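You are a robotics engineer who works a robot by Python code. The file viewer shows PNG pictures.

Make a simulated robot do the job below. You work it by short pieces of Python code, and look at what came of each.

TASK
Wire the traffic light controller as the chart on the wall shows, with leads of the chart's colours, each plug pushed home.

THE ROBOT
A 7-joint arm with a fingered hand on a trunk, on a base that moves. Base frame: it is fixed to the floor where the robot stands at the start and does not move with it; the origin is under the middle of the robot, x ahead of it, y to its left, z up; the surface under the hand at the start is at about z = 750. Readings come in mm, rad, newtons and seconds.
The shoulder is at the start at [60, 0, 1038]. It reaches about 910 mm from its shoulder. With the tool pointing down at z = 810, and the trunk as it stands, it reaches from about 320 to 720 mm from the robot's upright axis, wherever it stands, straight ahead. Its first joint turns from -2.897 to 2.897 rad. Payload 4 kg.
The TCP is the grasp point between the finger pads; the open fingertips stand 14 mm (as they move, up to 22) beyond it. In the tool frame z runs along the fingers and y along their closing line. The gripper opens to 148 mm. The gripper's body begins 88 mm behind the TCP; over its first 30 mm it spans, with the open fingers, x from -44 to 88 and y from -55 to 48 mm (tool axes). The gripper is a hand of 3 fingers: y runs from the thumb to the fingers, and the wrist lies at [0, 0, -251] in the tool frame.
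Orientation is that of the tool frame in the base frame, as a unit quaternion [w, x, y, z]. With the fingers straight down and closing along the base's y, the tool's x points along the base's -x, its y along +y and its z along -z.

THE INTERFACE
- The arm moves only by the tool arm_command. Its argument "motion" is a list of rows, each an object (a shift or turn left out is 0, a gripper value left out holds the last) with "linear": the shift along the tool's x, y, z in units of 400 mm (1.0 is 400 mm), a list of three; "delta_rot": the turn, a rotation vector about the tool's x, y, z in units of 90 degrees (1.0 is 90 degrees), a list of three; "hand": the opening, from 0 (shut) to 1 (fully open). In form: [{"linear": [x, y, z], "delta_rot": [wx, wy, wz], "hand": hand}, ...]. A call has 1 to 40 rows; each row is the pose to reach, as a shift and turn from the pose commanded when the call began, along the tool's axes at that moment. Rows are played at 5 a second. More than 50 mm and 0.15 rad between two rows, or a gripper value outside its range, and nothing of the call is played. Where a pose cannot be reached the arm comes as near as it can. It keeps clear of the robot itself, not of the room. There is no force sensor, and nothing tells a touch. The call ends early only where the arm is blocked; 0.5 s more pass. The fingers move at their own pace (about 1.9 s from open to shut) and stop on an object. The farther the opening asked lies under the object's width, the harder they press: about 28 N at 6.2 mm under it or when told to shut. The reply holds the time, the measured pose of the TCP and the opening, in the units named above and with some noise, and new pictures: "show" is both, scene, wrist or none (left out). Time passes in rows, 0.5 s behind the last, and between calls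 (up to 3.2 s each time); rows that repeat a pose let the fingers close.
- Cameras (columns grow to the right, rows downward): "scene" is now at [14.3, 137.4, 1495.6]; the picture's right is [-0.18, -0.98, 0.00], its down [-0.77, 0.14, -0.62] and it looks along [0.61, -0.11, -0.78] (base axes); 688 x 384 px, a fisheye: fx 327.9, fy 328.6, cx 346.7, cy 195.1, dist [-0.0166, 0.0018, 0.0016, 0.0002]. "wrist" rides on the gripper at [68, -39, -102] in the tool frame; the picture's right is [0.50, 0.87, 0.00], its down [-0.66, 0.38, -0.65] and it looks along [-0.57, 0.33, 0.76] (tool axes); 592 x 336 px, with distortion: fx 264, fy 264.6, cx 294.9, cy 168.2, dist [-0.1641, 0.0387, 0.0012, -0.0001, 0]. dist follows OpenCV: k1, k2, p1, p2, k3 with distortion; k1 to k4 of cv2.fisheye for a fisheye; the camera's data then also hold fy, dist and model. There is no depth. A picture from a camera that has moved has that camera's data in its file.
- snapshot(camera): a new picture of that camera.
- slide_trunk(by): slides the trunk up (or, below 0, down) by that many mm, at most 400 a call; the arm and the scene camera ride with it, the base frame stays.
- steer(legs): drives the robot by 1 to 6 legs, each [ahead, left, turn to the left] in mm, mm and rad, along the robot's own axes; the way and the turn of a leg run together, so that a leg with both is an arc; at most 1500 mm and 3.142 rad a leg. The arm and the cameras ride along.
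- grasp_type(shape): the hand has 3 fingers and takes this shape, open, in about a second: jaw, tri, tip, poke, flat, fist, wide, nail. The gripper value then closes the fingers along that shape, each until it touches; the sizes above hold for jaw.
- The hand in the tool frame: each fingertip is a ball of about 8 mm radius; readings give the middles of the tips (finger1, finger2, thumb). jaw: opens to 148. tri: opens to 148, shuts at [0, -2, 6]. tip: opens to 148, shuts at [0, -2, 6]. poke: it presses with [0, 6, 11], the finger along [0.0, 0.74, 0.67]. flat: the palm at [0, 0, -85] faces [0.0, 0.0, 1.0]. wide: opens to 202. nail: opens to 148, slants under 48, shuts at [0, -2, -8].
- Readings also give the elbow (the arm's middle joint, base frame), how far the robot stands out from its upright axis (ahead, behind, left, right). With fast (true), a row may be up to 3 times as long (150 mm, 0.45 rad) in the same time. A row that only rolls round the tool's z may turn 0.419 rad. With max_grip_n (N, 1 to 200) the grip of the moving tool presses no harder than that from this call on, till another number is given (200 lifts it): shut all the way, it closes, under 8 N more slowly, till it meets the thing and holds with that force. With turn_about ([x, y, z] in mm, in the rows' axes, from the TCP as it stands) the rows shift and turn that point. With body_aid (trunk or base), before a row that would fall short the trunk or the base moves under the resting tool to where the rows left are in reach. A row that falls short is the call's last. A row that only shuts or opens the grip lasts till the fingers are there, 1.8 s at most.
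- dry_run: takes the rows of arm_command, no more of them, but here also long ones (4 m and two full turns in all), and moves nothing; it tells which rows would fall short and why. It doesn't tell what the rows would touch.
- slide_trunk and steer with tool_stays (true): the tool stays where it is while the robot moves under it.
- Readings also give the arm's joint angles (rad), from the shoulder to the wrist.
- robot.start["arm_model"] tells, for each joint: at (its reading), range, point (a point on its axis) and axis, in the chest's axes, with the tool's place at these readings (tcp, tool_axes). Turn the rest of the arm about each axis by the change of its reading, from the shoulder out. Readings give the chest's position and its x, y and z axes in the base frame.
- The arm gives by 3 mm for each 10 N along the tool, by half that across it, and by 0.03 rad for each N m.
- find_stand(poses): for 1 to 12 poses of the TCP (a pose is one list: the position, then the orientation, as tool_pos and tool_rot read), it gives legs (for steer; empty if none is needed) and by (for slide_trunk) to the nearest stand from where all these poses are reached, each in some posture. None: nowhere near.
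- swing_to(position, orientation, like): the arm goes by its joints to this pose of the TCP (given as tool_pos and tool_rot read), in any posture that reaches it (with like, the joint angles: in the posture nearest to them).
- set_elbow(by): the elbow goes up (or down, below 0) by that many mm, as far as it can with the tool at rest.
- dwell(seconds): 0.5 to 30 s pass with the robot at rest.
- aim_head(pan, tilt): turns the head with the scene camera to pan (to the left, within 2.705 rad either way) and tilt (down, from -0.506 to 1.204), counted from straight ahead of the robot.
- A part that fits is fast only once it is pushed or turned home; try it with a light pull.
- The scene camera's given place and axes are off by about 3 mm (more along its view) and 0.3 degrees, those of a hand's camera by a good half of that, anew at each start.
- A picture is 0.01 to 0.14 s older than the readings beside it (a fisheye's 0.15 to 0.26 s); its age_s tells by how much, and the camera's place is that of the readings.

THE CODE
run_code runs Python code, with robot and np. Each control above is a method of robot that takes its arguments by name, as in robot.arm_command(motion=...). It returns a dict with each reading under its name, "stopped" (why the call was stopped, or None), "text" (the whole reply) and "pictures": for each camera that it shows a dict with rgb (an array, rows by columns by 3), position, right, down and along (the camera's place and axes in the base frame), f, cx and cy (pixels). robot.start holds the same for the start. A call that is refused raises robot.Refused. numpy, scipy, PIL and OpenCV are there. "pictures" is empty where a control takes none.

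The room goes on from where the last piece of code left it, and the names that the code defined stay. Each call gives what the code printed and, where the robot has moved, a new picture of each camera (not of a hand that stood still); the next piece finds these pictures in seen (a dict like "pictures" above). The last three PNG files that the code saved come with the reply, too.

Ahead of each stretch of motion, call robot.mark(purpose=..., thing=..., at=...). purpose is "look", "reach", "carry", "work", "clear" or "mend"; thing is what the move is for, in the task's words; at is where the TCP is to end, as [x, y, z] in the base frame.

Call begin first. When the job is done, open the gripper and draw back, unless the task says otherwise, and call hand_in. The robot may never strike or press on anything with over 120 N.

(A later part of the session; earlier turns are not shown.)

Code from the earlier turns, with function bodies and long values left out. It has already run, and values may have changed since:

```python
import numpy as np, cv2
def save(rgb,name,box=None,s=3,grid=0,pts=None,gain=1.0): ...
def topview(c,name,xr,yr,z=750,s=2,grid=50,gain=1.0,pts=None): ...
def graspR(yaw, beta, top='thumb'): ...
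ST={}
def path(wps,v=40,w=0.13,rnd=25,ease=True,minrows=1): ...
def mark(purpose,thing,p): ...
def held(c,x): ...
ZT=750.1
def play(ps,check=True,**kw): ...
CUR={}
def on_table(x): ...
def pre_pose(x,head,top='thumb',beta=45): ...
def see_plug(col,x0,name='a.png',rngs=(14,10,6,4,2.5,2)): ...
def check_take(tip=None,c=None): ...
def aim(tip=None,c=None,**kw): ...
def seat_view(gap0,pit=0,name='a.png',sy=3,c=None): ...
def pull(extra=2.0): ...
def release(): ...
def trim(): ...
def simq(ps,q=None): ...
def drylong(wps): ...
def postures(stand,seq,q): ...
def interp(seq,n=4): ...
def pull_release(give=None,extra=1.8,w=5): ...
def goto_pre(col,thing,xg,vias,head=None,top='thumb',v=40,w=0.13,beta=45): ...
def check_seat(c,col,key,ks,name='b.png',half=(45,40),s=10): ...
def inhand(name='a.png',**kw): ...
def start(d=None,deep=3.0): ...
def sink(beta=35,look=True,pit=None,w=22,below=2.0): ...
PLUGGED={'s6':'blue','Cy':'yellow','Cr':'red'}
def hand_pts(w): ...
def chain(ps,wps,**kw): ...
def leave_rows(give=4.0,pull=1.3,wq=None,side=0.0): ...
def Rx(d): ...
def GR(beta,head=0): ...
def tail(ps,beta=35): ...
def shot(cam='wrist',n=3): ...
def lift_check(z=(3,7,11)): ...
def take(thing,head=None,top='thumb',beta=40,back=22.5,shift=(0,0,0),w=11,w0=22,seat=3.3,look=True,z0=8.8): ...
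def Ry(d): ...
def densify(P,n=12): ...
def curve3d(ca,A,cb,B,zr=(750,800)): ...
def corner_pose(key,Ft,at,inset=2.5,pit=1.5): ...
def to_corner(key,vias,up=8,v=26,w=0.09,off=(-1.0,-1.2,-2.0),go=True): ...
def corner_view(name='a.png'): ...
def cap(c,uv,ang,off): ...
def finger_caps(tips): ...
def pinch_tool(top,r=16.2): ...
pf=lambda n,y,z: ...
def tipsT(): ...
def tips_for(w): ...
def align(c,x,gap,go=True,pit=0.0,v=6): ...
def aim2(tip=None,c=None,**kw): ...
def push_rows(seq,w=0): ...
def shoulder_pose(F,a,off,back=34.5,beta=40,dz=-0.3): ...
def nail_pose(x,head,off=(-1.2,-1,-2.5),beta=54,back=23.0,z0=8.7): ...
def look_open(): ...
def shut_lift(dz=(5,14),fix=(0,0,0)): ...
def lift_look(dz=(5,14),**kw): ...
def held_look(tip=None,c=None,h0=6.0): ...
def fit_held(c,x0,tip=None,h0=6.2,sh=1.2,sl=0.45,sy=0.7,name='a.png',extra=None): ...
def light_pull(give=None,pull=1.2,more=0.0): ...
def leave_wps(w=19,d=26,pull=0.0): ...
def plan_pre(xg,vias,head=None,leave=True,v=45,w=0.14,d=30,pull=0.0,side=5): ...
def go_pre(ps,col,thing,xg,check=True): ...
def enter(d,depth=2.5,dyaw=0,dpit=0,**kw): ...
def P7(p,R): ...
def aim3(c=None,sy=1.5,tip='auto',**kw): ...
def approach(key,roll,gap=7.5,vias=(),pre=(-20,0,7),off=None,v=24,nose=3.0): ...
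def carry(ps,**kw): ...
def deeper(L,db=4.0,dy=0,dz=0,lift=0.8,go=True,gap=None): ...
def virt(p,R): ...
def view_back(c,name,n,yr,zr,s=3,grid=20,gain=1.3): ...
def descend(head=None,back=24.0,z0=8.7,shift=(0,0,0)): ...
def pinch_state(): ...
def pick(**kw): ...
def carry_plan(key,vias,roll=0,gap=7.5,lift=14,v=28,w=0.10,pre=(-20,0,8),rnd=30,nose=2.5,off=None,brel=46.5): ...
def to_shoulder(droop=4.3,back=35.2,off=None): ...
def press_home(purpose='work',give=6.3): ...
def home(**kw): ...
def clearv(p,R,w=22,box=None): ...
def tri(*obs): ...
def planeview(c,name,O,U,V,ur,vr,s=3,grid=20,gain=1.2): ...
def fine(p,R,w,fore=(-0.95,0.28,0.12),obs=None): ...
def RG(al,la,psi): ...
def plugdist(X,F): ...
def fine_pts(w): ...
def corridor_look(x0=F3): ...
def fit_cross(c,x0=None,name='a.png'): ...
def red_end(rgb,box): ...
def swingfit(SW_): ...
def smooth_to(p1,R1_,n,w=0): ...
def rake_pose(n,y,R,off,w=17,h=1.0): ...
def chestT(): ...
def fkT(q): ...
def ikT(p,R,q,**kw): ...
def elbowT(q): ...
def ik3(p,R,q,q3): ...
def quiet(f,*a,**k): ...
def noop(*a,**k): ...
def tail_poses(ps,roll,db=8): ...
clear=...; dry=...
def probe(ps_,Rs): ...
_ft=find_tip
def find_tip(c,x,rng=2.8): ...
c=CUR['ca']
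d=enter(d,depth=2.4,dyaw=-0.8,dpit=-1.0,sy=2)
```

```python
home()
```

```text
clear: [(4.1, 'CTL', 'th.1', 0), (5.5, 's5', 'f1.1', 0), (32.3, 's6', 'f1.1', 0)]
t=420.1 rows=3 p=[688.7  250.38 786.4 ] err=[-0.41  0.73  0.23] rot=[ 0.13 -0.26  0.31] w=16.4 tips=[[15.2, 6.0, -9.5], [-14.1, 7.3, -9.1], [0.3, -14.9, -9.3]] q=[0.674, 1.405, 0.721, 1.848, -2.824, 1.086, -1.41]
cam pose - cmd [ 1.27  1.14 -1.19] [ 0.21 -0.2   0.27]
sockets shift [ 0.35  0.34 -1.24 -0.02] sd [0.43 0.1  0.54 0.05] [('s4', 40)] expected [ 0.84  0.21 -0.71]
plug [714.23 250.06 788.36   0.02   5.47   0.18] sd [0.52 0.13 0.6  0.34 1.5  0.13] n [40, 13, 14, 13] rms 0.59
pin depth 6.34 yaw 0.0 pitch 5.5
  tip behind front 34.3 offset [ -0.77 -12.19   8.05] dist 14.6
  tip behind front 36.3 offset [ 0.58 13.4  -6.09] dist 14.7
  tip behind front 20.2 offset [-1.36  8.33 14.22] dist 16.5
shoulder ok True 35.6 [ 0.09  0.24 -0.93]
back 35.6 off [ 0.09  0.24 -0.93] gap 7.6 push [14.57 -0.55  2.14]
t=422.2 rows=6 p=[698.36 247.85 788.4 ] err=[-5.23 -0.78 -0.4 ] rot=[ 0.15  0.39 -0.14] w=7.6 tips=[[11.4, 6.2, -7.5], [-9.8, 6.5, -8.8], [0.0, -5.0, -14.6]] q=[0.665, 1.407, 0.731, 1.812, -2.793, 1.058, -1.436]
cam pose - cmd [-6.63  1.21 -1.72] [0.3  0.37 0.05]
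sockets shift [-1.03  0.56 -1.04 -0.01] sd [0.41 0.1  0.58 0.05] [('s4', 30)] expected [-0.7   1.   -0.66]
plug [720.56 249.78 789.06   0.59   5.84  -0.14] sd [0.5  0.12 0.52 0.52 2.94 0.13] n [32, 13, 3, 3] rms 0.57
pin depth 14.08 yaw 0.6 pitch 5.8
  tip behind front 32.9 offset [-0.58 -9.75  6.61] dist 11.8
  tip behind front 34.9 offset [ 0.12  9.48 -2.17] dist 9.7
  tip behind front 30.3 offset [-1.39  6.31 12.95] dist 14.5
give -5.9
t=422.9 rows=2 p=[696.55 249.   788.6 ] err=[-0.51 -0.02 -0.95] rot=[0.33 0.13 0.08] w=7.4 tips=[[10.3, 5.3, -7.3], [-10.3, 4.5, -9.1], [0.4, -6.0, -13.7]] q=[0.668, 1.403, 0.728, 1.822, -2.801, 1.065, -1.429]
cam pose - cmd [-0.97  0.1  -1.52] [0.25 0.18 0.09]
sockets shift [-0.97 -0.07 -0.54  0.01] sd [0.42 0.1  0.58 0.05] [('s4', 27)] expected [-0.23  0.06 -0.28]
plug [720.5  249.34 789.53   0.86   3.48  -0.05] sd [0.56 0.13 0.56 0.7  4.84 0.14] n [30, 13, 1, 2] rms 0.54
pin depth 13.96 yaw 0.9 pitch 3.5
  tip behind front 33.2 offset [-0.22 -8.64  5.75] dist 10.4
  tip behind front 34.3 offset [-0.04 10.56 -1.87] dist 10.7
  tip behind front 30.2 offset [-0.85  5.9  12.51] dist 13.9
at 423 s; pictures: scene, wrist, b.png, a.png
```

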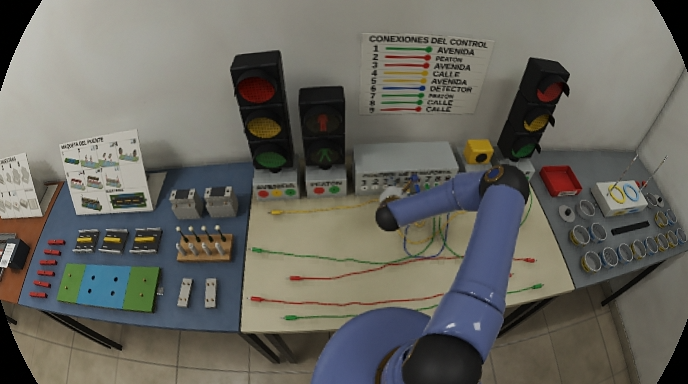

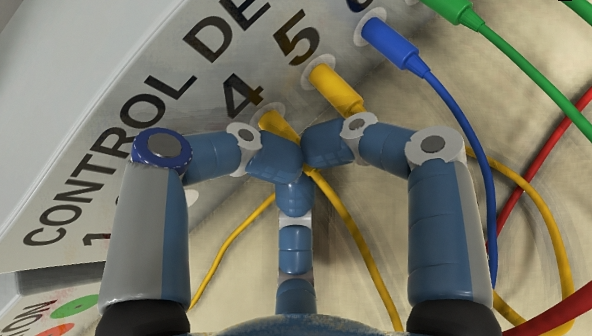

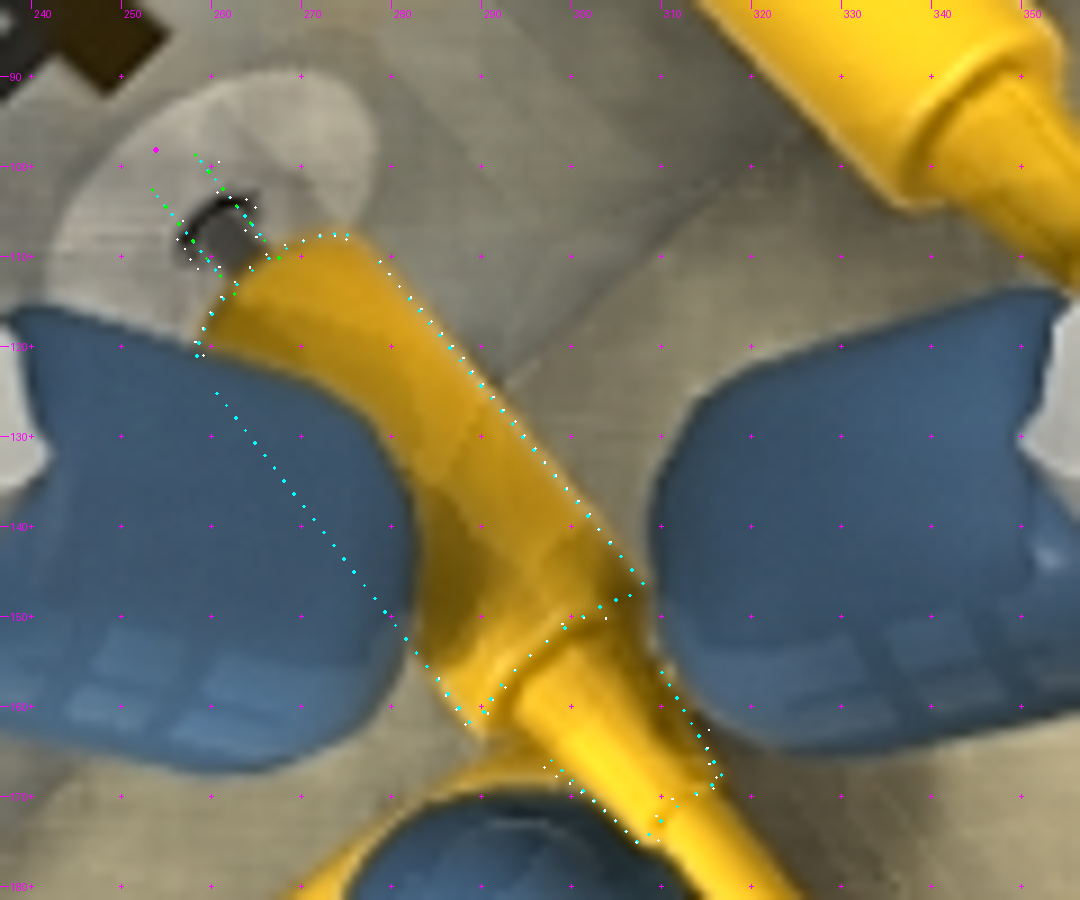

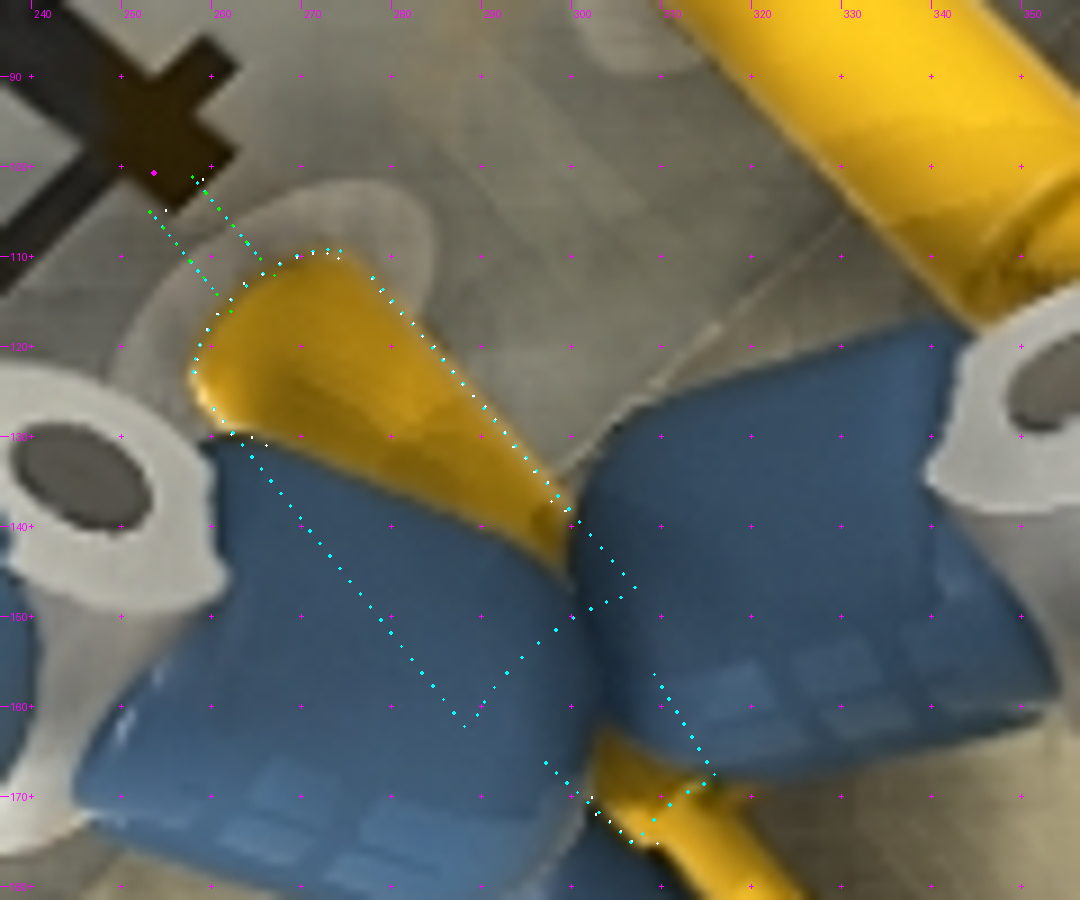

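```python
Rk3=graspR(0,61,'thumb'); M0=np.array([0,4.0,-7.4])
pa=np.array([677.5,575,ZT+9.2])-Rk3@M0-[0,0,-0.8]; print(pa)
r1,wp=leave_wps(pull=2.4); r1=r1+[(0.5*(r1[-1][0]+wp[0]),wp[1],20)]
ps=r1+chain(r1,[(wp[0],wp[1],22),(np.array([655,380,825.]),Rx(-15)@graspR(0,52,'thumb'),10),(np.array([660,530,805.]),Rk3,0),(pa+[-10,0,22],Rk3,0)],v=45,w=0.14,rnd=30)
k=len(r1)+1; clear(ps[k:],table=True); clear([(pa,Rk3,0)],table=True); dry(ps); print(simq(ps)[::2])
```

```text
[684.59 575.   755.57]
clear: [(13.5, 'AVE', 'th.2', 8), (22.8, 'CTL', 'th.1', 0), (23.3, 'table', 'f2.0', 8), (28.6, 'PEA', 'th.2', 7)]
clear: [(1.3, 'table', 'f2.0', 0), (3.1, 'AVE', 'th.2', 0), (27.4, 'PEA', 'th.2', 0), (37.3, 'hAVE', 'th.2', 0)]
14 rows; every row is in reach
fingertips at the last pose, as now bent (base frame): [[820.0, 301.0, 781.0], [826.0, 320.0, 783.0], [830.0, 309.0, 792.0]]
[[ 0.62  1.36  0.67  1.83 -2.79  1.05 -1.36  0.  ]
 [ 0.55  1.3   0.58  1.85 -2.77  1.03 -1.25  0.  ]
 [ 0.48  1.22  0.53  1.9  -2.72  1.01 -1.18  0.  ]
 [ 0.35  1.13  0.57  1.93 -2.44  0.92 -1.18  0.  ]
 [ 0.22  1.08  0.61  1.87 -2.15  0.79 -1.22  0.  ]
 [ 0.09  1.12  0.62  1.71 -1.91  0.66 -1.3   0.  ]
 [-0.07  1.22  0.57  1.5  -1.74  0.62 -1.39  0.  ]]
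at 423 s; pictures: scene, wrist
```

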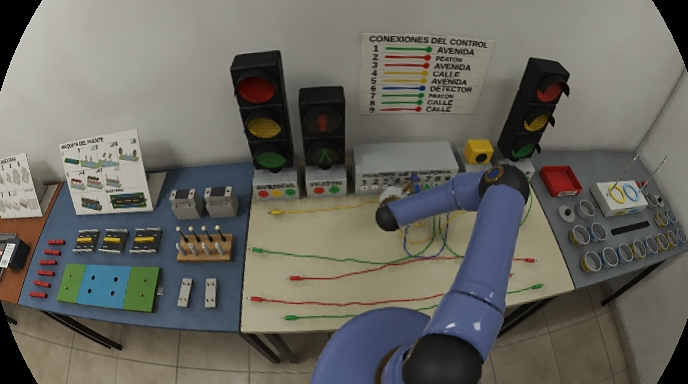

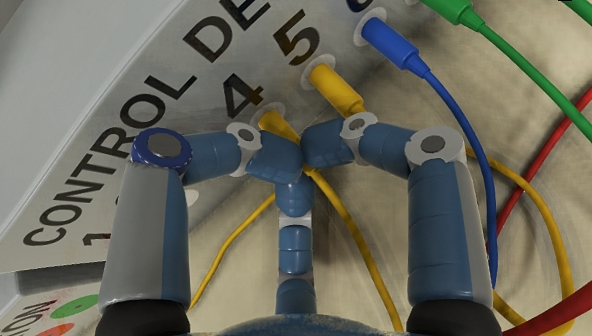

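```python
pa=np.array([677.0,556,ZT+9.2])-Rk3@M0-[0,0,-0.8]
ps=r1+chain(r1,[(wp[0],wp[1],22),(np.array([655,380,825.]),Rx(-15)@graspR(0,52,'thumb'),10),(np.array([660,515,802.]),Rk3,0),(pa+[-9,0,20],Rk3,0)],v=45,w=0.14,rnd=30)
clear([(pa,Rk3,0)],table=True)
mark('work','light pull on yellow lead',r1[0][0]); play(ps[:1]); x=seat_view(0.2,1,sy=1.5)
mark('clear','yellow lead',ps[k-1][0]); play(ps[1:k]); PLUGGED['s4']='yellow'
_=check_seat(shot(),'yellow','s4',['s4'])
mark('reach','yellow lead',ps[-1][0]); play(ps[k:])
c=shot(); cR=c; topview(c,'t.png',(600,730),(470,720),z=752,s=5,grid=10,pts=[c['tp']+c['tR']@t for t in c['tips']])
```

```text
clear: [(1.3, 'table', 'f2.0', 0), (7.7, 'AVE', 'th.2', 0), (11.3, 'PEA', 'th.2', 0), (43.5, 'hPEA', 'th.2', 0)]
t=423.5 rows=1 p=[694.36 249.47 788.8 ] err=[-0.3   0.45 -0.75] rot=[ 0.14 -0.1   0.2 ] w=7.1 tips=[[9.9, 3.8, -7.4], [-10.3, 4.5, -9.1], [0.4, -6.0, -13.7]] q=[0.67, 1.403, 0.726, 1.827, -2.805, 1.068, -1.424]
cam pose - cmd [ 1.99 -0.15 -2.1 ] [0.15 0.13 0.09]
sockets shift [ 0.72 -0.4  -0.72  0.01] sd [0.43 0.1  0.59 0.05] [('s4', 27)] expected [ 1.15 -0.3  -0.67]
plug [722.22 249.07 789.42   0.33   5.54  -0.06] sd [0.52 0.12 0.52 0.55 3.07 0.13] n [28, 13, 2, 3] rms 0.51
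pin depth 13.99 yaw 0.3 pitch 5.5
  tip behind front 33.1 offset [-0.67 -8.02  7.37] dist 10.9
  tip behind front 35.7 offset [ 0.04 10.27 -1.01] dist 10.3
  tip behind front 31.0 offset [-1.31  5.67 13.18] dist 14.4
t=424.8 rows=4 p=[685.76 259.   805.  ] err=[ 1.07 -1.05 -1.29] rot=[-0.13 -0.35  0.3 ] w=11.3 tips=[[12.0, 7.5, -8.4], [-11.9, 6.9, -7.3], [-0.2, -13.8, -7.2]] q=[0.674, 1.363, 0.752, 1.897, -2.777, 1.108, -1.428]
cam pose - cmd [ 0.09 -0.41 -0.77] [-0.01 -0.17  0.21]
sockets shift [-1.4  -0.02 -0.08  0.01] sd [0.38 0.06 0.55 0.05] [('s4', 39)] expected [-0.49  0.32  0.26]
plug [720.1  249.81 790.     0.74   0.51   0.01] sd [0.29 0.09 0.35 0.36 1.04 0.08] n [50, 13, 10, 2] rms 0.43
s4 gap to the face 0.0
t=427.0 rows=9 p=[674.27 554.9  773.1 ] err=[-0.82 -1.1  -2.47] rot=[-0.05  0.12 -0.25] w=0.0 tips=[[6.2, 4.1, -7.5], [-5.6, 4.5, -8.2], [0.2, -5.2, -7.4]] q=[0.227, 1.538, 1.073, 1.499, -2.075, 0.998, -1.571]
cam pose - cmd [-0.43 -1.26 -2.32] [ 0.06  0.19 -0.17]
at 427 s; pictures: scene, wrist, a.png, b.png, t.png
```

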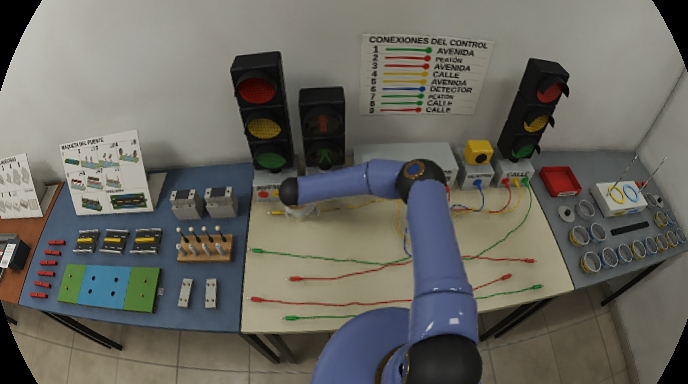

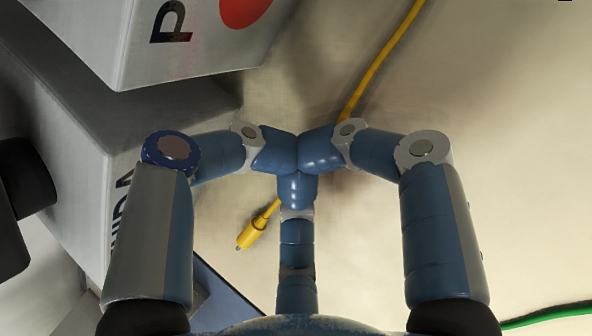

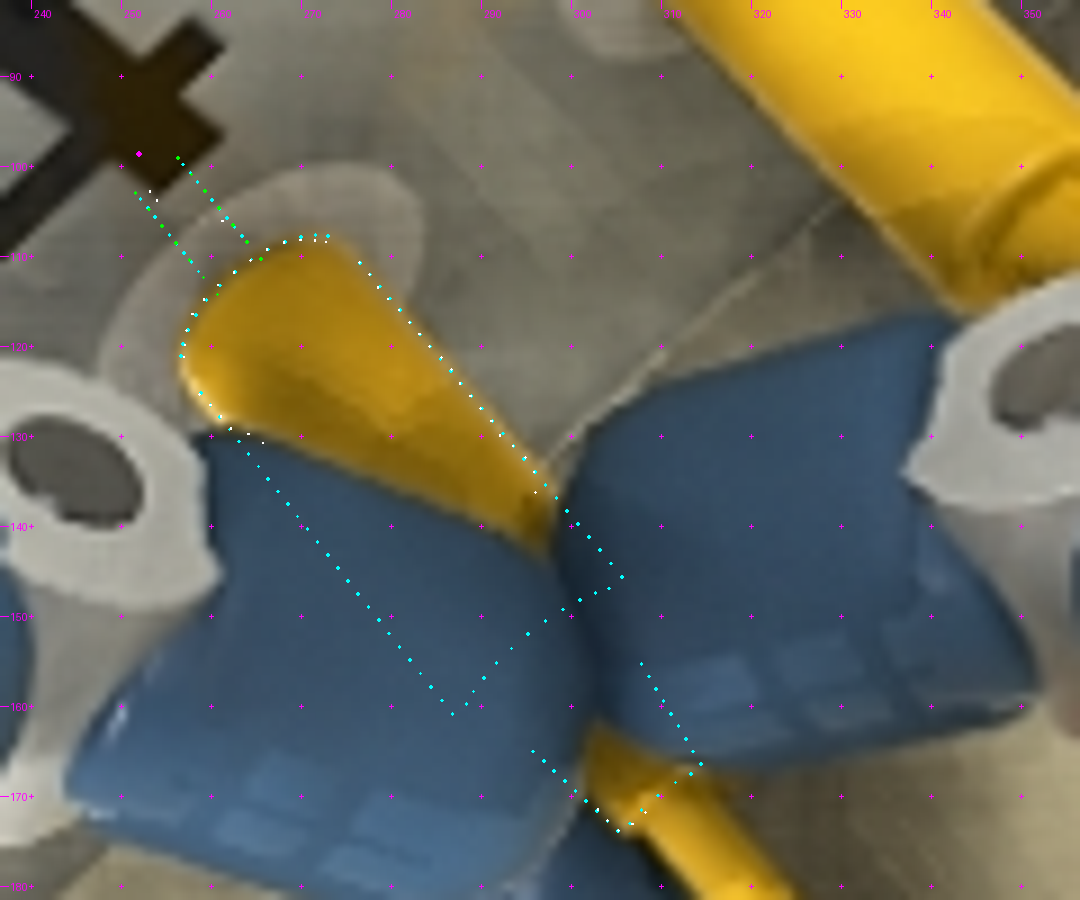

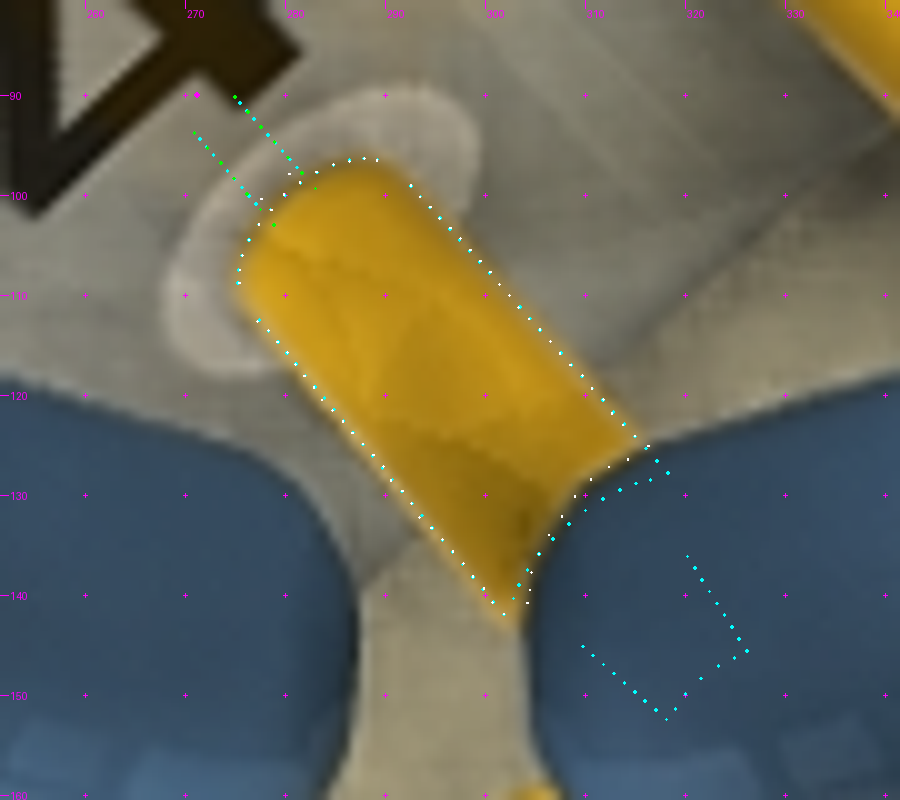

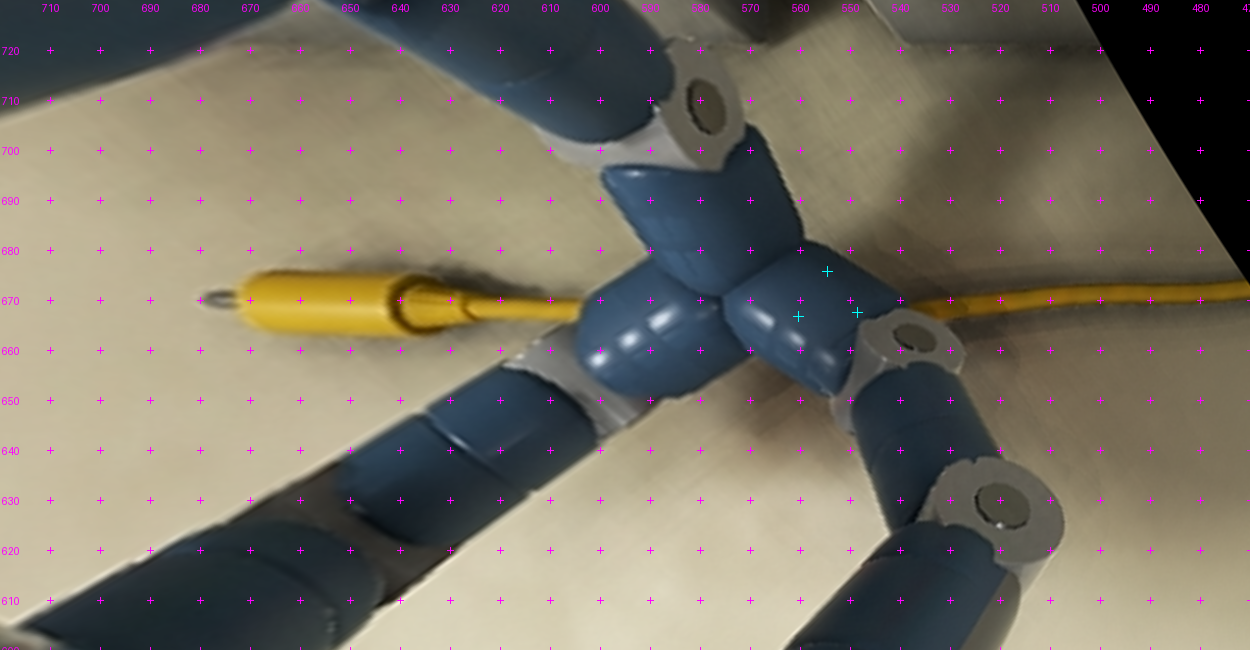

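```python
off=np.array([-0.6,-1.0,-1.9]); M0=np.array([0,4.3,-7.8])
pa=np.array([675.5,556,ZT+9.1])-Rk3@M0-off; pb=pa+[-70,8,-0.2]; print(pa); clear([(pa+off,Rk3,0)],table=True)
mark('reach','yellow lead',pa)
play([(pa+[-3,0,12],Rk3,0),(pa+[0,0,5],Rk3,0),(pa+[0,0,1],Rk3,0),(pa,Rk3,0)])
c=shot(); print([ (c['tp']+c['tR']@t).round(1) for t in c['tips']]); save(c['rgb'],'w.png',s=2)
ps=path([(pb,Rk3,0)],v=16,w=0.1); mark('work','yellow lead',pb); play(ps)
c=shot(); topview(c,'t.png',(540,730),(470,720),z=754,s=4,grid=10,pts=[c['tp']+c['tR']@t for t in c['tips']])
```

```text
[683.64 557.   756.36]
clear: [(0.2, 'table', 'f2.0', 0), (8.6, 'AVE', 'th.2', 0), (12.0, 'PEA', 'th.2', 0), (44.9, 'hPEA', 'th.2', 0)]
t=428.0 rows=4 p=[681.9  556.74 756.3 ] err=[-1.74 -0.26 -0.06] rot=[ 0.04  0.06 -0.23] w=0.0 tips=[[6.2, 4.1, -7.5], [-5.6, 4.5, -8.2], [0.2, -5.2, -7.4]] q=[0.201, 1.571, 1.051, 1.429, -2.079, 0.963, -1.588]
cam pose - cmd [-0.75 -0.8   0.7 ] [ 0.15  0.12 -0.13]
[array([675.7, 550. , 761.6]), array([675. , 561.8, 762.1]), array([683.9, 556. , 766.1])]
t=429.6 rows=7 p=[614.17 565.16 758.1 ] err=[0.53 0.16 1.94] rot=[ 0.04  0.06 -0.23] w=0.0 tips=[[6.0, 3.5, -7.3], [-5.6, 4.5, -8.2], [0.2, -5.2, -7.4]] q=[0.232, 1.536, 1.038, 1.695, -2.189, 1.072, -1.36]
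cam pose - cmd [-0.45  0.32  0.37] [ 0.12  0.12 -0.14]
at 430 s; pictures: scene, wrist, w.png, t.png
```

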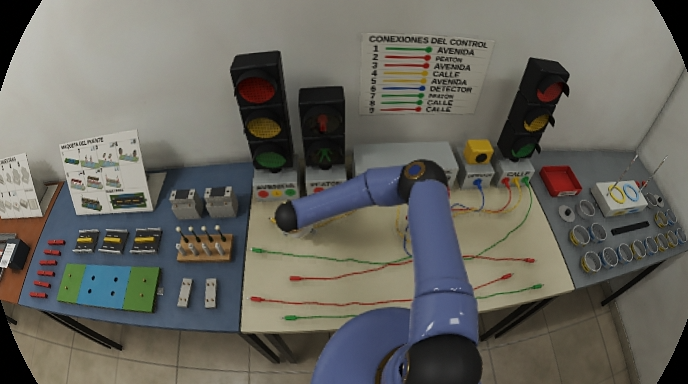

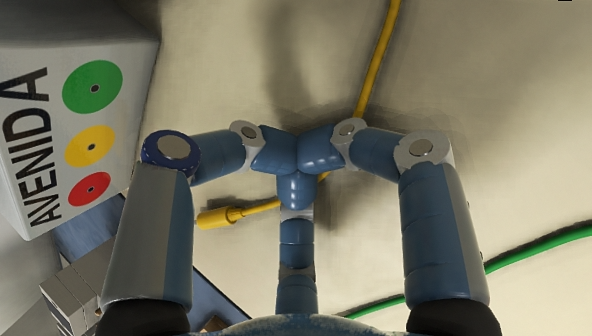

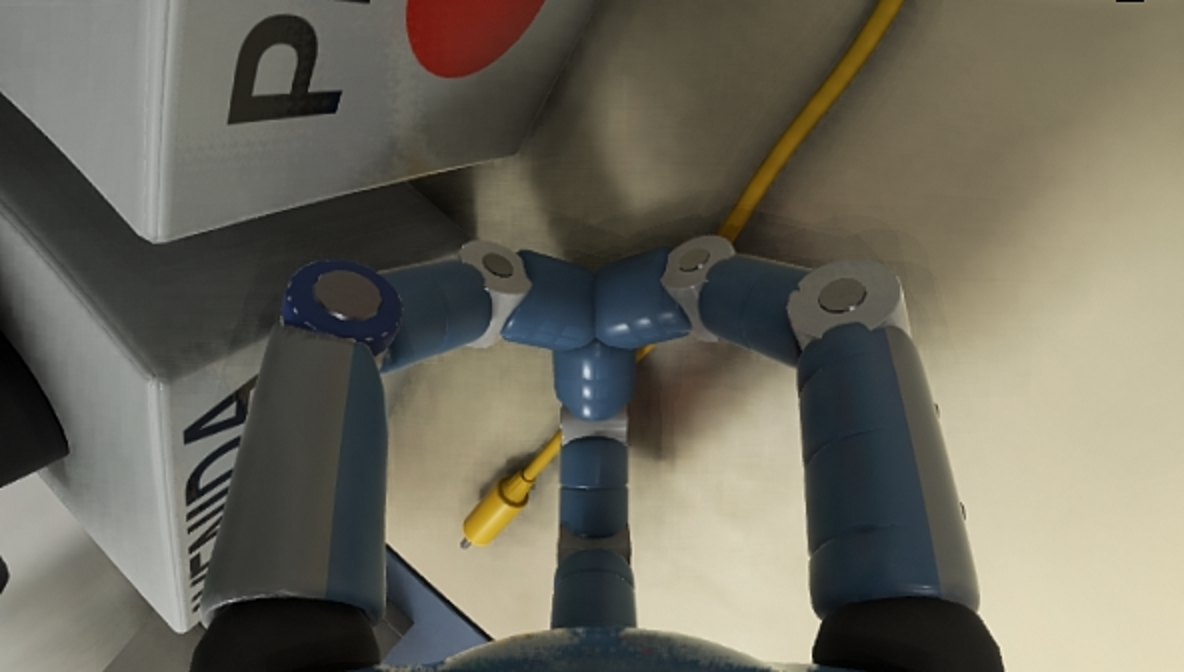

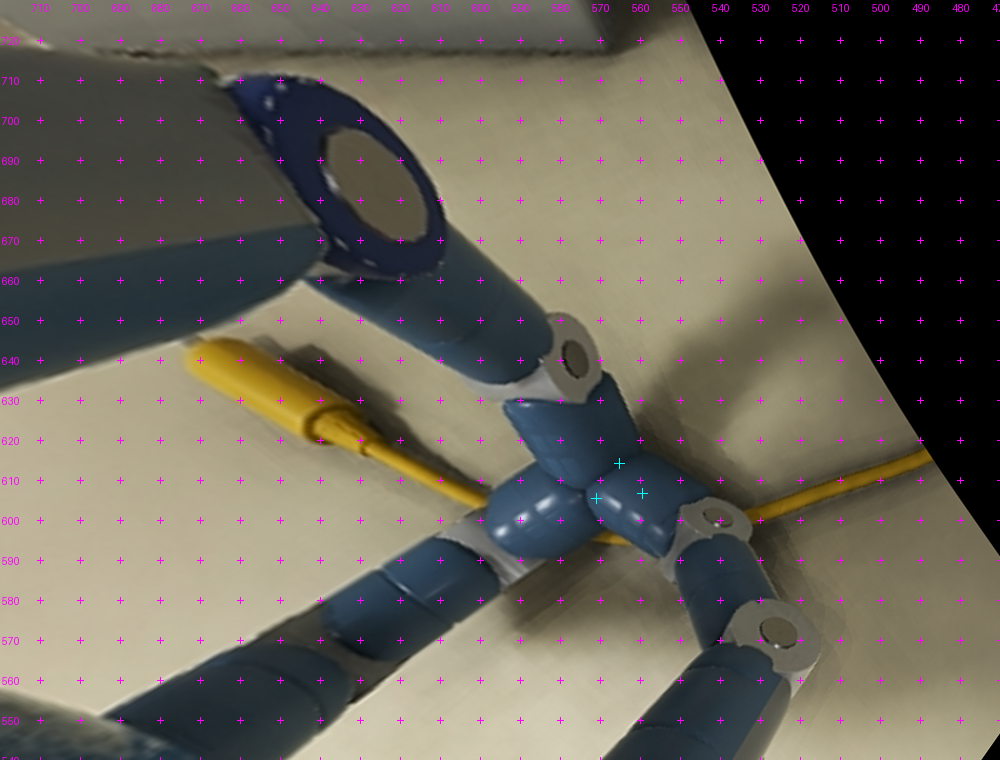

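```python
xg=np.array([636,662,756.1,62,0.]); p0=ST['p'].copy()
ps=plan_pre(xg,[(p0+[4,0,16],Rk3,0),(p0+[4,35,34],28,60)],leave=False,v=30,w=0.14); print(simq(ps)); print(ST['rd']['joint angles'])
```

```text
clear: [(7.5, 'table', 'f1.0', 0), (34.8, 'hAVE', 'cam', 10), (50.2, 'hPEA', 'cam', 9), (56.1, 'AVE', 'cam', 10)]
11 rows; every row is in reach
fingertips at the last pose, as now bent (base frame): [[811.0, 375.0, 791.0], [803.0, 383.0, 791.0], [813.0, 384.0, 796.0]]
q range [-0.03  1.19  0.44  1.54 -2.13 -0.1  -2.01  0.  ] [ 0.19  1.46  0.97  1.74 -2.05  1.   -1.32  0.  ]
[[ 0.19  1.46  0.97  1.7  -2.13  1.   -1.32  0.  ]
 [ 0.17  1.39  0.91  1.71 -2.1   0.92 -1.33  0.  ]
 [ 0.15  1.33  0.86  1.73 -2.09  0.81 -1.39  0.  ]
 [ 0.13  1.28  0.81  1.74 -2.08  0.69 -1.47  0.  ]
 [ 0.12  1.24  0.76  1.74 -2.08  0.58 -1.56  0.  ]
 [ 0.11  1.22  0.72  1.72 -2.1   0.46 -1.64  0.  ]
 [ 0.1   1.21  0.68  1.7  -2.12  0.34 -1.73  0.  ]
 [ 0.08  1.21  0.63  1.66 -2.12  0.22 -1.83  0.  ]
 [ 0.03  1.2   0.55  1.61 -2.09  0.07 -1.93  0.  ]
 [-0.01  1.19  0.47  1.56 -2.07 -0.05 -1.98  0.  ]
 [-0.03  1.19  0.44  1.54 -2.05 -0.1  -2.01  0.  ]]
[0.232, 1.536, 1.038, 1.695, -2.189, 1.072, -1.36]
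at 430 s; pictures: scene, wrist
```

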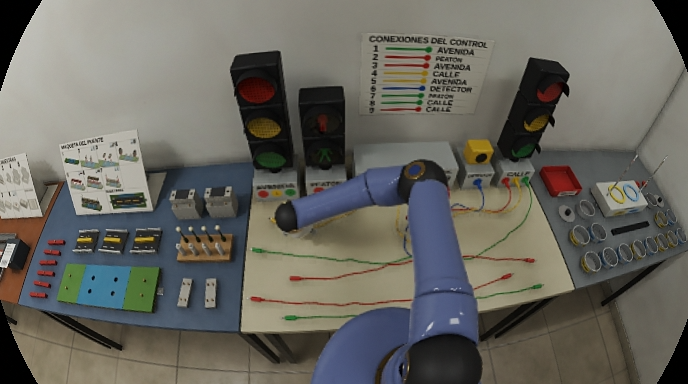

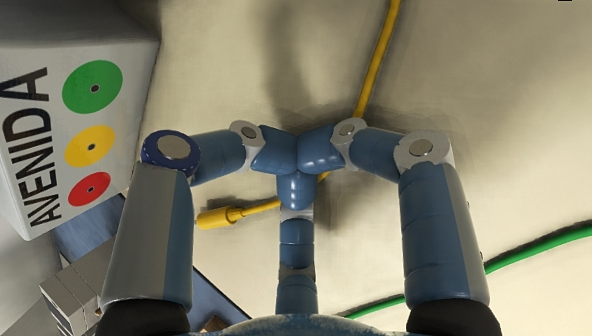

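```python
_=go_pre(ps,'yellow','yellow lead',xg)
```

```text
t=432.5 rows=11 p=[631.09 639.62 785.7 ] err=[ 0.39 -0.5  -1.11] rot=[-0.15  0.02 -0.02] w=21.8 tips=[[16.4, 9.9, -8.4], [-16.6, 9.3, -8.8], [0.1, -18.9, -7.9]] q=[0.271, 1.433, 0.935, 1.541, -1.567, 0.326, -2.883]
cam pose - cmd [ 1.51 -1.85 -1.77] [-0.09  0.03  0.11]
plug [634.78 660.94 755.79  72.1   -0.08   0.23] sd [0.15 0.27 0.4  0.49 0.69 0.1 ] n [44, 13, 0, 18] rms 0.57
at 433 s; pictures: scene, wrist, a.png
```

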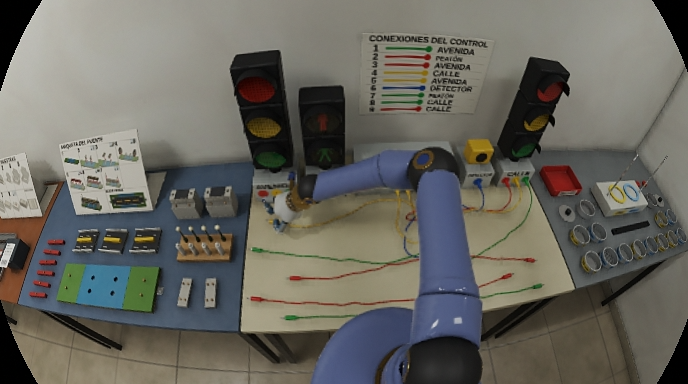

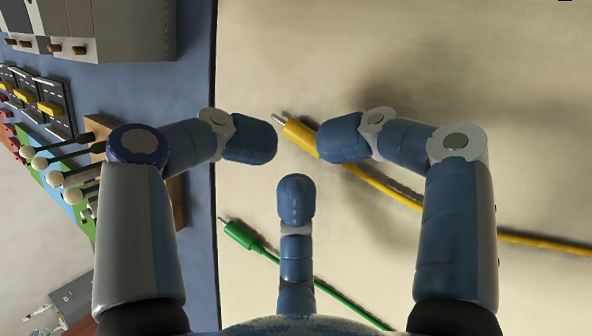

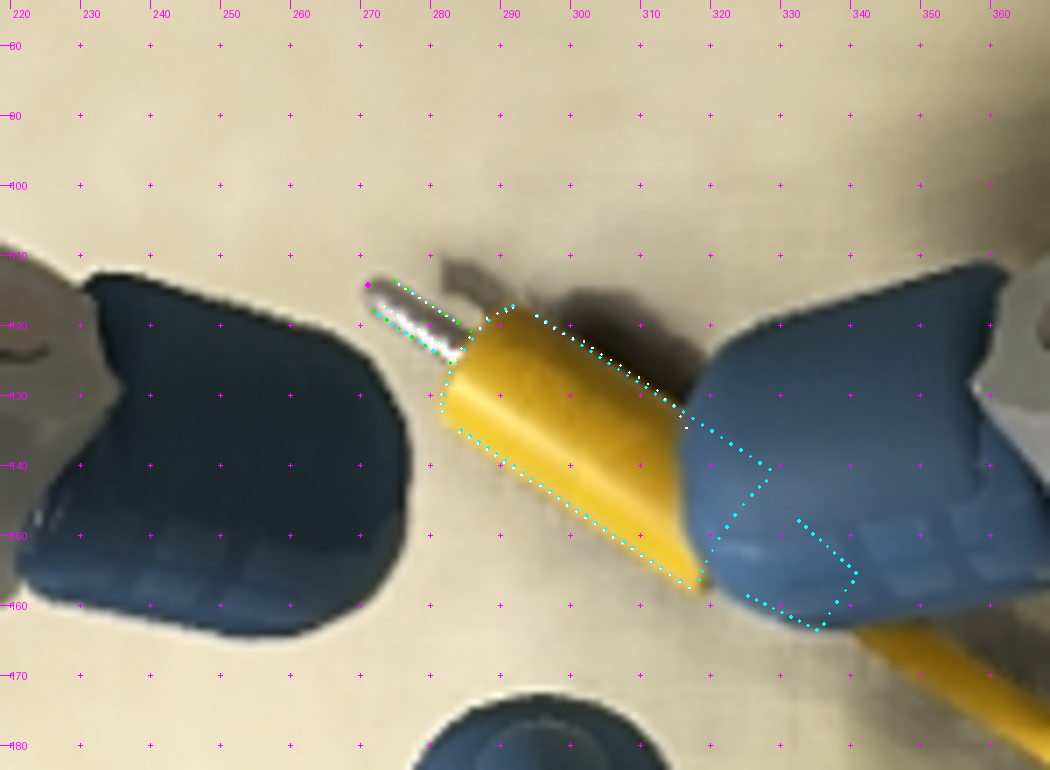

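```python
p,R=nail_pose(CUR['x'],CUR['x'][3]); cl=clearv(p,R); print(cl[:3]); print(simq([(p+[0,0,12],R,22),(p,R,22)]))
if cl[0][0]>8: x=pick(); print(x)
```

```text
[(21.9, 'hAVE', 'cam'), (27.0, 'AVE', 'cam'), (53.2, 'PEA', 'cam')]
[[  0.35   1.74   1.27   1.4   -1.54   0.63  -3.   115.62]
 [  0.35   1.77   1.28   1.38  -1.56   0.63  -3.   119.94]]
clear: [(24.9, 'hAVE', 'cam', 0), (28.3, 'AVE', 'cam', 0)]
would fall short: row 2, 3, 4, 5, 6 (row 2: joint 7 at its end (1 is at the shoulder); short by 3.0 mm and 0.035 rad; another posture of the arm reaches the last pose; with body_aid the robot looks for a place from which the rows are in reach)
fingertips at the last pose, as now bent (base frame): [[821.0, 375.0, 759.0], [795.0, 396.0, 759.0], [822.0, 404.0, 776.0]]
Traceback (most recent call last):
  File "code282", line 2, in <module>
    if cl[0][0]>8: x=pick(); print(x)
                     ~~~~^^
  File "code199", line 12, in pick
    descend(**kw); b,l,h=pinch_state(); print('nominal pinch',round(b,1),round(l,1),round(h,1))
    ~~~~~~~^^^^^^
  File "code199", line 6, in descend
    clear(ps[-1:],show=2); mark('reach',CUR['thing'],pg); play(ps)
                                                          ~~~~^^^^
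  File "code48", line 6, in play
    if 'every row is in reach' not in r_['text']: print(r_['text']); raise RuntimeError('out of reach')
                                                                     ^^^^^^^^^^^^^^^^^^^^^^^^^^^^^^^^^^
RuntimeError: out of reach
at 433 s; pictures: scene, wrist
```

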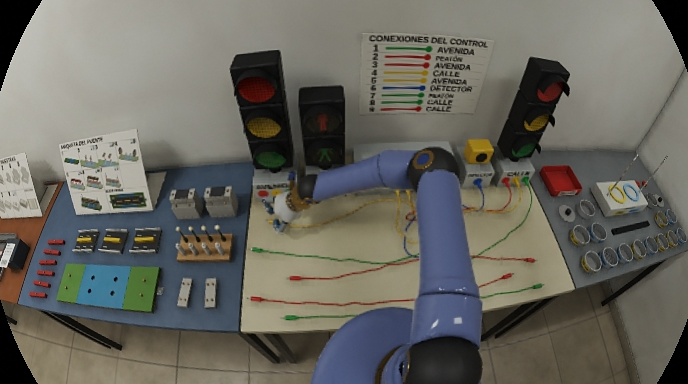

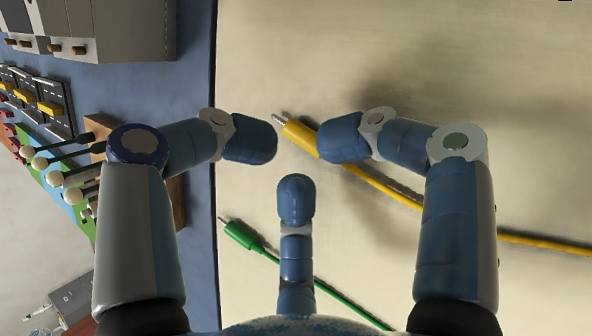

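```python
qn=np.array(ST['rd']['joint angles']); print(elbowT(qn))
for q3 in (0.9,0.7,0.5,0.3,0.1,0,-0.2):
    qt,e=ik3(ST['p'],ST['R'],[0.2,1.3,q3,1.54,-1.6,(q3-0.55),-2.5],q3); print(q3,qt.round(2),elbowT(qt).round(0))
```

```text
[ 427.94  275.55 1171.12]
0.9 [ 0.25  1.4   0.9   1.54 -1.53  0.3  -2.88] [ 428.  282. 1180.]
0.7 [ 0.13  1.29  0.7   1.54 -1.2   0.13 -3.04] [ 426.  316. 1214.]
0.5 [ 0.    1.2   0.5   1.54 -2.49 -0.07 -1.61] [ 420.  353. 1237.]
0.3 [-0.13  1.15  0.3   1.54 -1.76 -0.19 -2.2 ] [ 411.  390. 1252.]
0.1 [-0.28  1.12  0.1   1.54 -1.58 -0.33 -2.25] [ 399.  427. 1259.]
0 [-0.35  1.12  0.    1.54 -1.51 -0.4  -2.25] [ 393.  445. 1260.]
-0.2 [-0.49  1.13 -0.2   1.54 -1.41 -0.53 -2.21] [ 378.  480. 1257.]
at 433 s; pictures: none, as the robot has not moved
```

```python
def swing(p,R,like,purpose,thing,minclear=10):
    qn=np.array(ST['rd']['joint angles']); qt,e=ik3(p,R,like,like[2]); print(qt.round(2),round(e,2))
    P=[fkT(qn+(qt-qn)*f) for f in np.linspace(0,1,25)]; clear([(a,B,22) for a,B in P],table=True)
    lo=min(min((a+hand_pts(22)[0]@B.T)[:,2]-hand_pts(22)[1])-ZT for a,B in P); cb=min(clearv(a,B)[0][0] for a,B in P)
    if e>0.5 or lo<minclear or cb<minclear: print('NOT SAFE',lo,cb); return False
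    v7=P7(p,R); mark(purpose,thing,p)
    rd=robot.swing_to(position=[float(t) for t in v7[:3]],orientation=[float(t) for t in v7[3:]],like=[float(t) for t in qt])
    ST.update(p=p.copy(),R=R.copy(),rd=rd); print(rd['time_s'],rd['joint angles'],rd['stopped']); return True
xr=CUR['x'].copy(); pg,Rg=nail_pose(xr,xr[3]); pB=pg-Rg[:,2]*22.5+[0,0,12]+Rg[:,0]*3
if swing(pB,Rg,[-0.3,1.12,0.1,1.54,-1.6,-0.45,-2.3],'reach','yellow lead'): _=see_plug('yellow',xr[:5])
```

```text
[-0.24  1.15  0.1   1.45 -1.92 -0.44 -2.08] 0.0
clear: [(0.0, 'table', 'f2.1', 11), (23.1, 'hAVE', 'cam', 24), (37.9, 'AVE', 'cam', 14), (47.2, 'hPEA', 'cam', 24)]
NOT SAFE 0.007186074899891537 23.1
at 433 s; pictures: none, as the robot has not moved
```

```python
qn=np.array(ST['rd']['joint angles'])
for hd in (66,72):
  pg,Rg=nail_pose(xr,hd)
  for up in (9,20):
    pB=pg-Rg[:,2]*22.5+[0,0,up]+Rg[:,0]*3
    for q3 in (0.5,0.4,0.3,0.2):
        qt,e=ik3(pB,Rg,[-0.1,1.12,q3,1.54,-2,-0.3,-2.1],q3)
        P=[fkT(qn+(qt-qn)*f) for f in np.linspace(0,1,25)]; lo=min(min((a+hand_pts(22)[0]@B.T)[:,2]-hand_pts(22)[1])-ZT for a,B in P)
        dev=np.array([a-P[0][0] for a,B in P]); print(hd,up,qt.round(2),round(lo,1),dev.min(0).round(0),dev.max(0).round(0))
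```

```text
66 9 [ 0.02  1.22  0.5   1.51 -2.63 -0.14 -1.54] 25.6 [ 0. -0. -0.] [21. 11.  6.]
66 9 [-0.05  1.19  0.4   1.51 -2.22 -0.18 -1.88] 19.0 [ 0. -0. -6.] [11.  7.  1.]
66 9 [-0.12  1.16  0.3   1.51 -1.98 -0.24 -2.05] 11.7 [  0.  -0. -14.] [4. 6. 1.]
66 9 [-0.19  1.15  0.2   1.51 -1.83 -0.31 -2.13] 4.1 [ -3.  -0. -22.] [0. 6. 1.]
66 20 [ 0.02  1.19  0.5   1.52 -2.65 -0.14 -1.51] 27.0 [ 0. -0.  0.] [21. 12. 14.]
66 20 [-0.05  1.16  0.4   1.52 -2.25 -0.19 -1.84] 23.1 [ 0. -0. -2.] [12.  8. 12.]
66 20 [-0.12  1.13  0.3   1.52 -2.02 -0.25 -2.01] 16.6 [ 0. -0. -9.] [ 5.  6. 12.]
66 20 [-0.19  1.12  0.2   1.52 -1.86 -0.31 -2.09] 9.2 [ -2.  -0. -17.] [ 0.  6. 12.]
72 9 [ 0.02  1.23  0.5   1.45 -2.72 -0.24 -1.55] 26.8 [ 0. -0.  0.] [28. 17. 11.]
72 9 [-0.04  1.21  0.4   1.45 -2.42 -0.28 -1.78] 22.4 [ 0. -0. -2.] [21. 13.  2.]
72 9 [-0.11  1.18  0.3   1.45 -2.2  -0.33 -1.93] 15.0 [ 0. -0. -9.] [14. 10.  1.]
72 9 [-0.17  1.17  0.2   1.45 -2.04 -0.38 -2.03] 7.0 [  0.  -0. -17.] [8. 8. 1.]
72 20 [ 0.02  1.21  0.5   1.47 -2.73 -0.25 -1.53] 27.4 [ 0. -0.  0.] [28. 17. 19.]
72 20 [-0.04  1.18  0.4   1.47 -2.44 -0.28 -1.75] 25.1 [ 0. -0. -0.] [22. 13. 12.]
72 20 [-0.11  1.16  0.3   1.47 -2.22 -0.33 -1.9 ] 19.4 [ 0. -0. -5.] [15. 11. 12.]
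72 20 [-0.17  1.14  0.2   1.47 -2.06 -0.39 -2.  ] 11.9 [  0.  -0. -12.] [ 8.  9. 12.]
at 433 s; pictures: none, as the robot has not moved
```

```python
pg,Rg=nail_pose(xr,xr[3]); pB=pg-Rg[:,2]*22.5+[0,0,14]+Rg[:,0]*2
if swing(pB,Rg,[-0.1,1.17,0.3,1.45,-2.2,-0.33,-1.9],'reach','yellow lead'):
    _=see_plug('yellow',xr[:5])
```

```text
[-0.11  1.17  0.3   1.46 -2.21 -0.33 -1.92] 0.0
clear: [(17.1, 'table', 'f2.1', 9), (24.1, 'hAVE', 'cam', 24), (41.2, 'AVE', 'f1.2', 15), (48.1, 'hPEA', 'cam', 24)]
434.0 [-0.101, 1.176, 0.305, 1.463, -2.192, -0.319, -1.943] None
cam pose - cmd [ 0.01 -0.38  0.22] [ 0.03 -0.09 -0.1 ]
plug [634.45 662.12 756.49  72.4   -0.08   0.15] sd [0.17 0.25 0.4  0.53 0.69 0.11] n [37, 13, 0, 18] rms 0.54
at 434 s; pictures: scene, wrist, a.png
```

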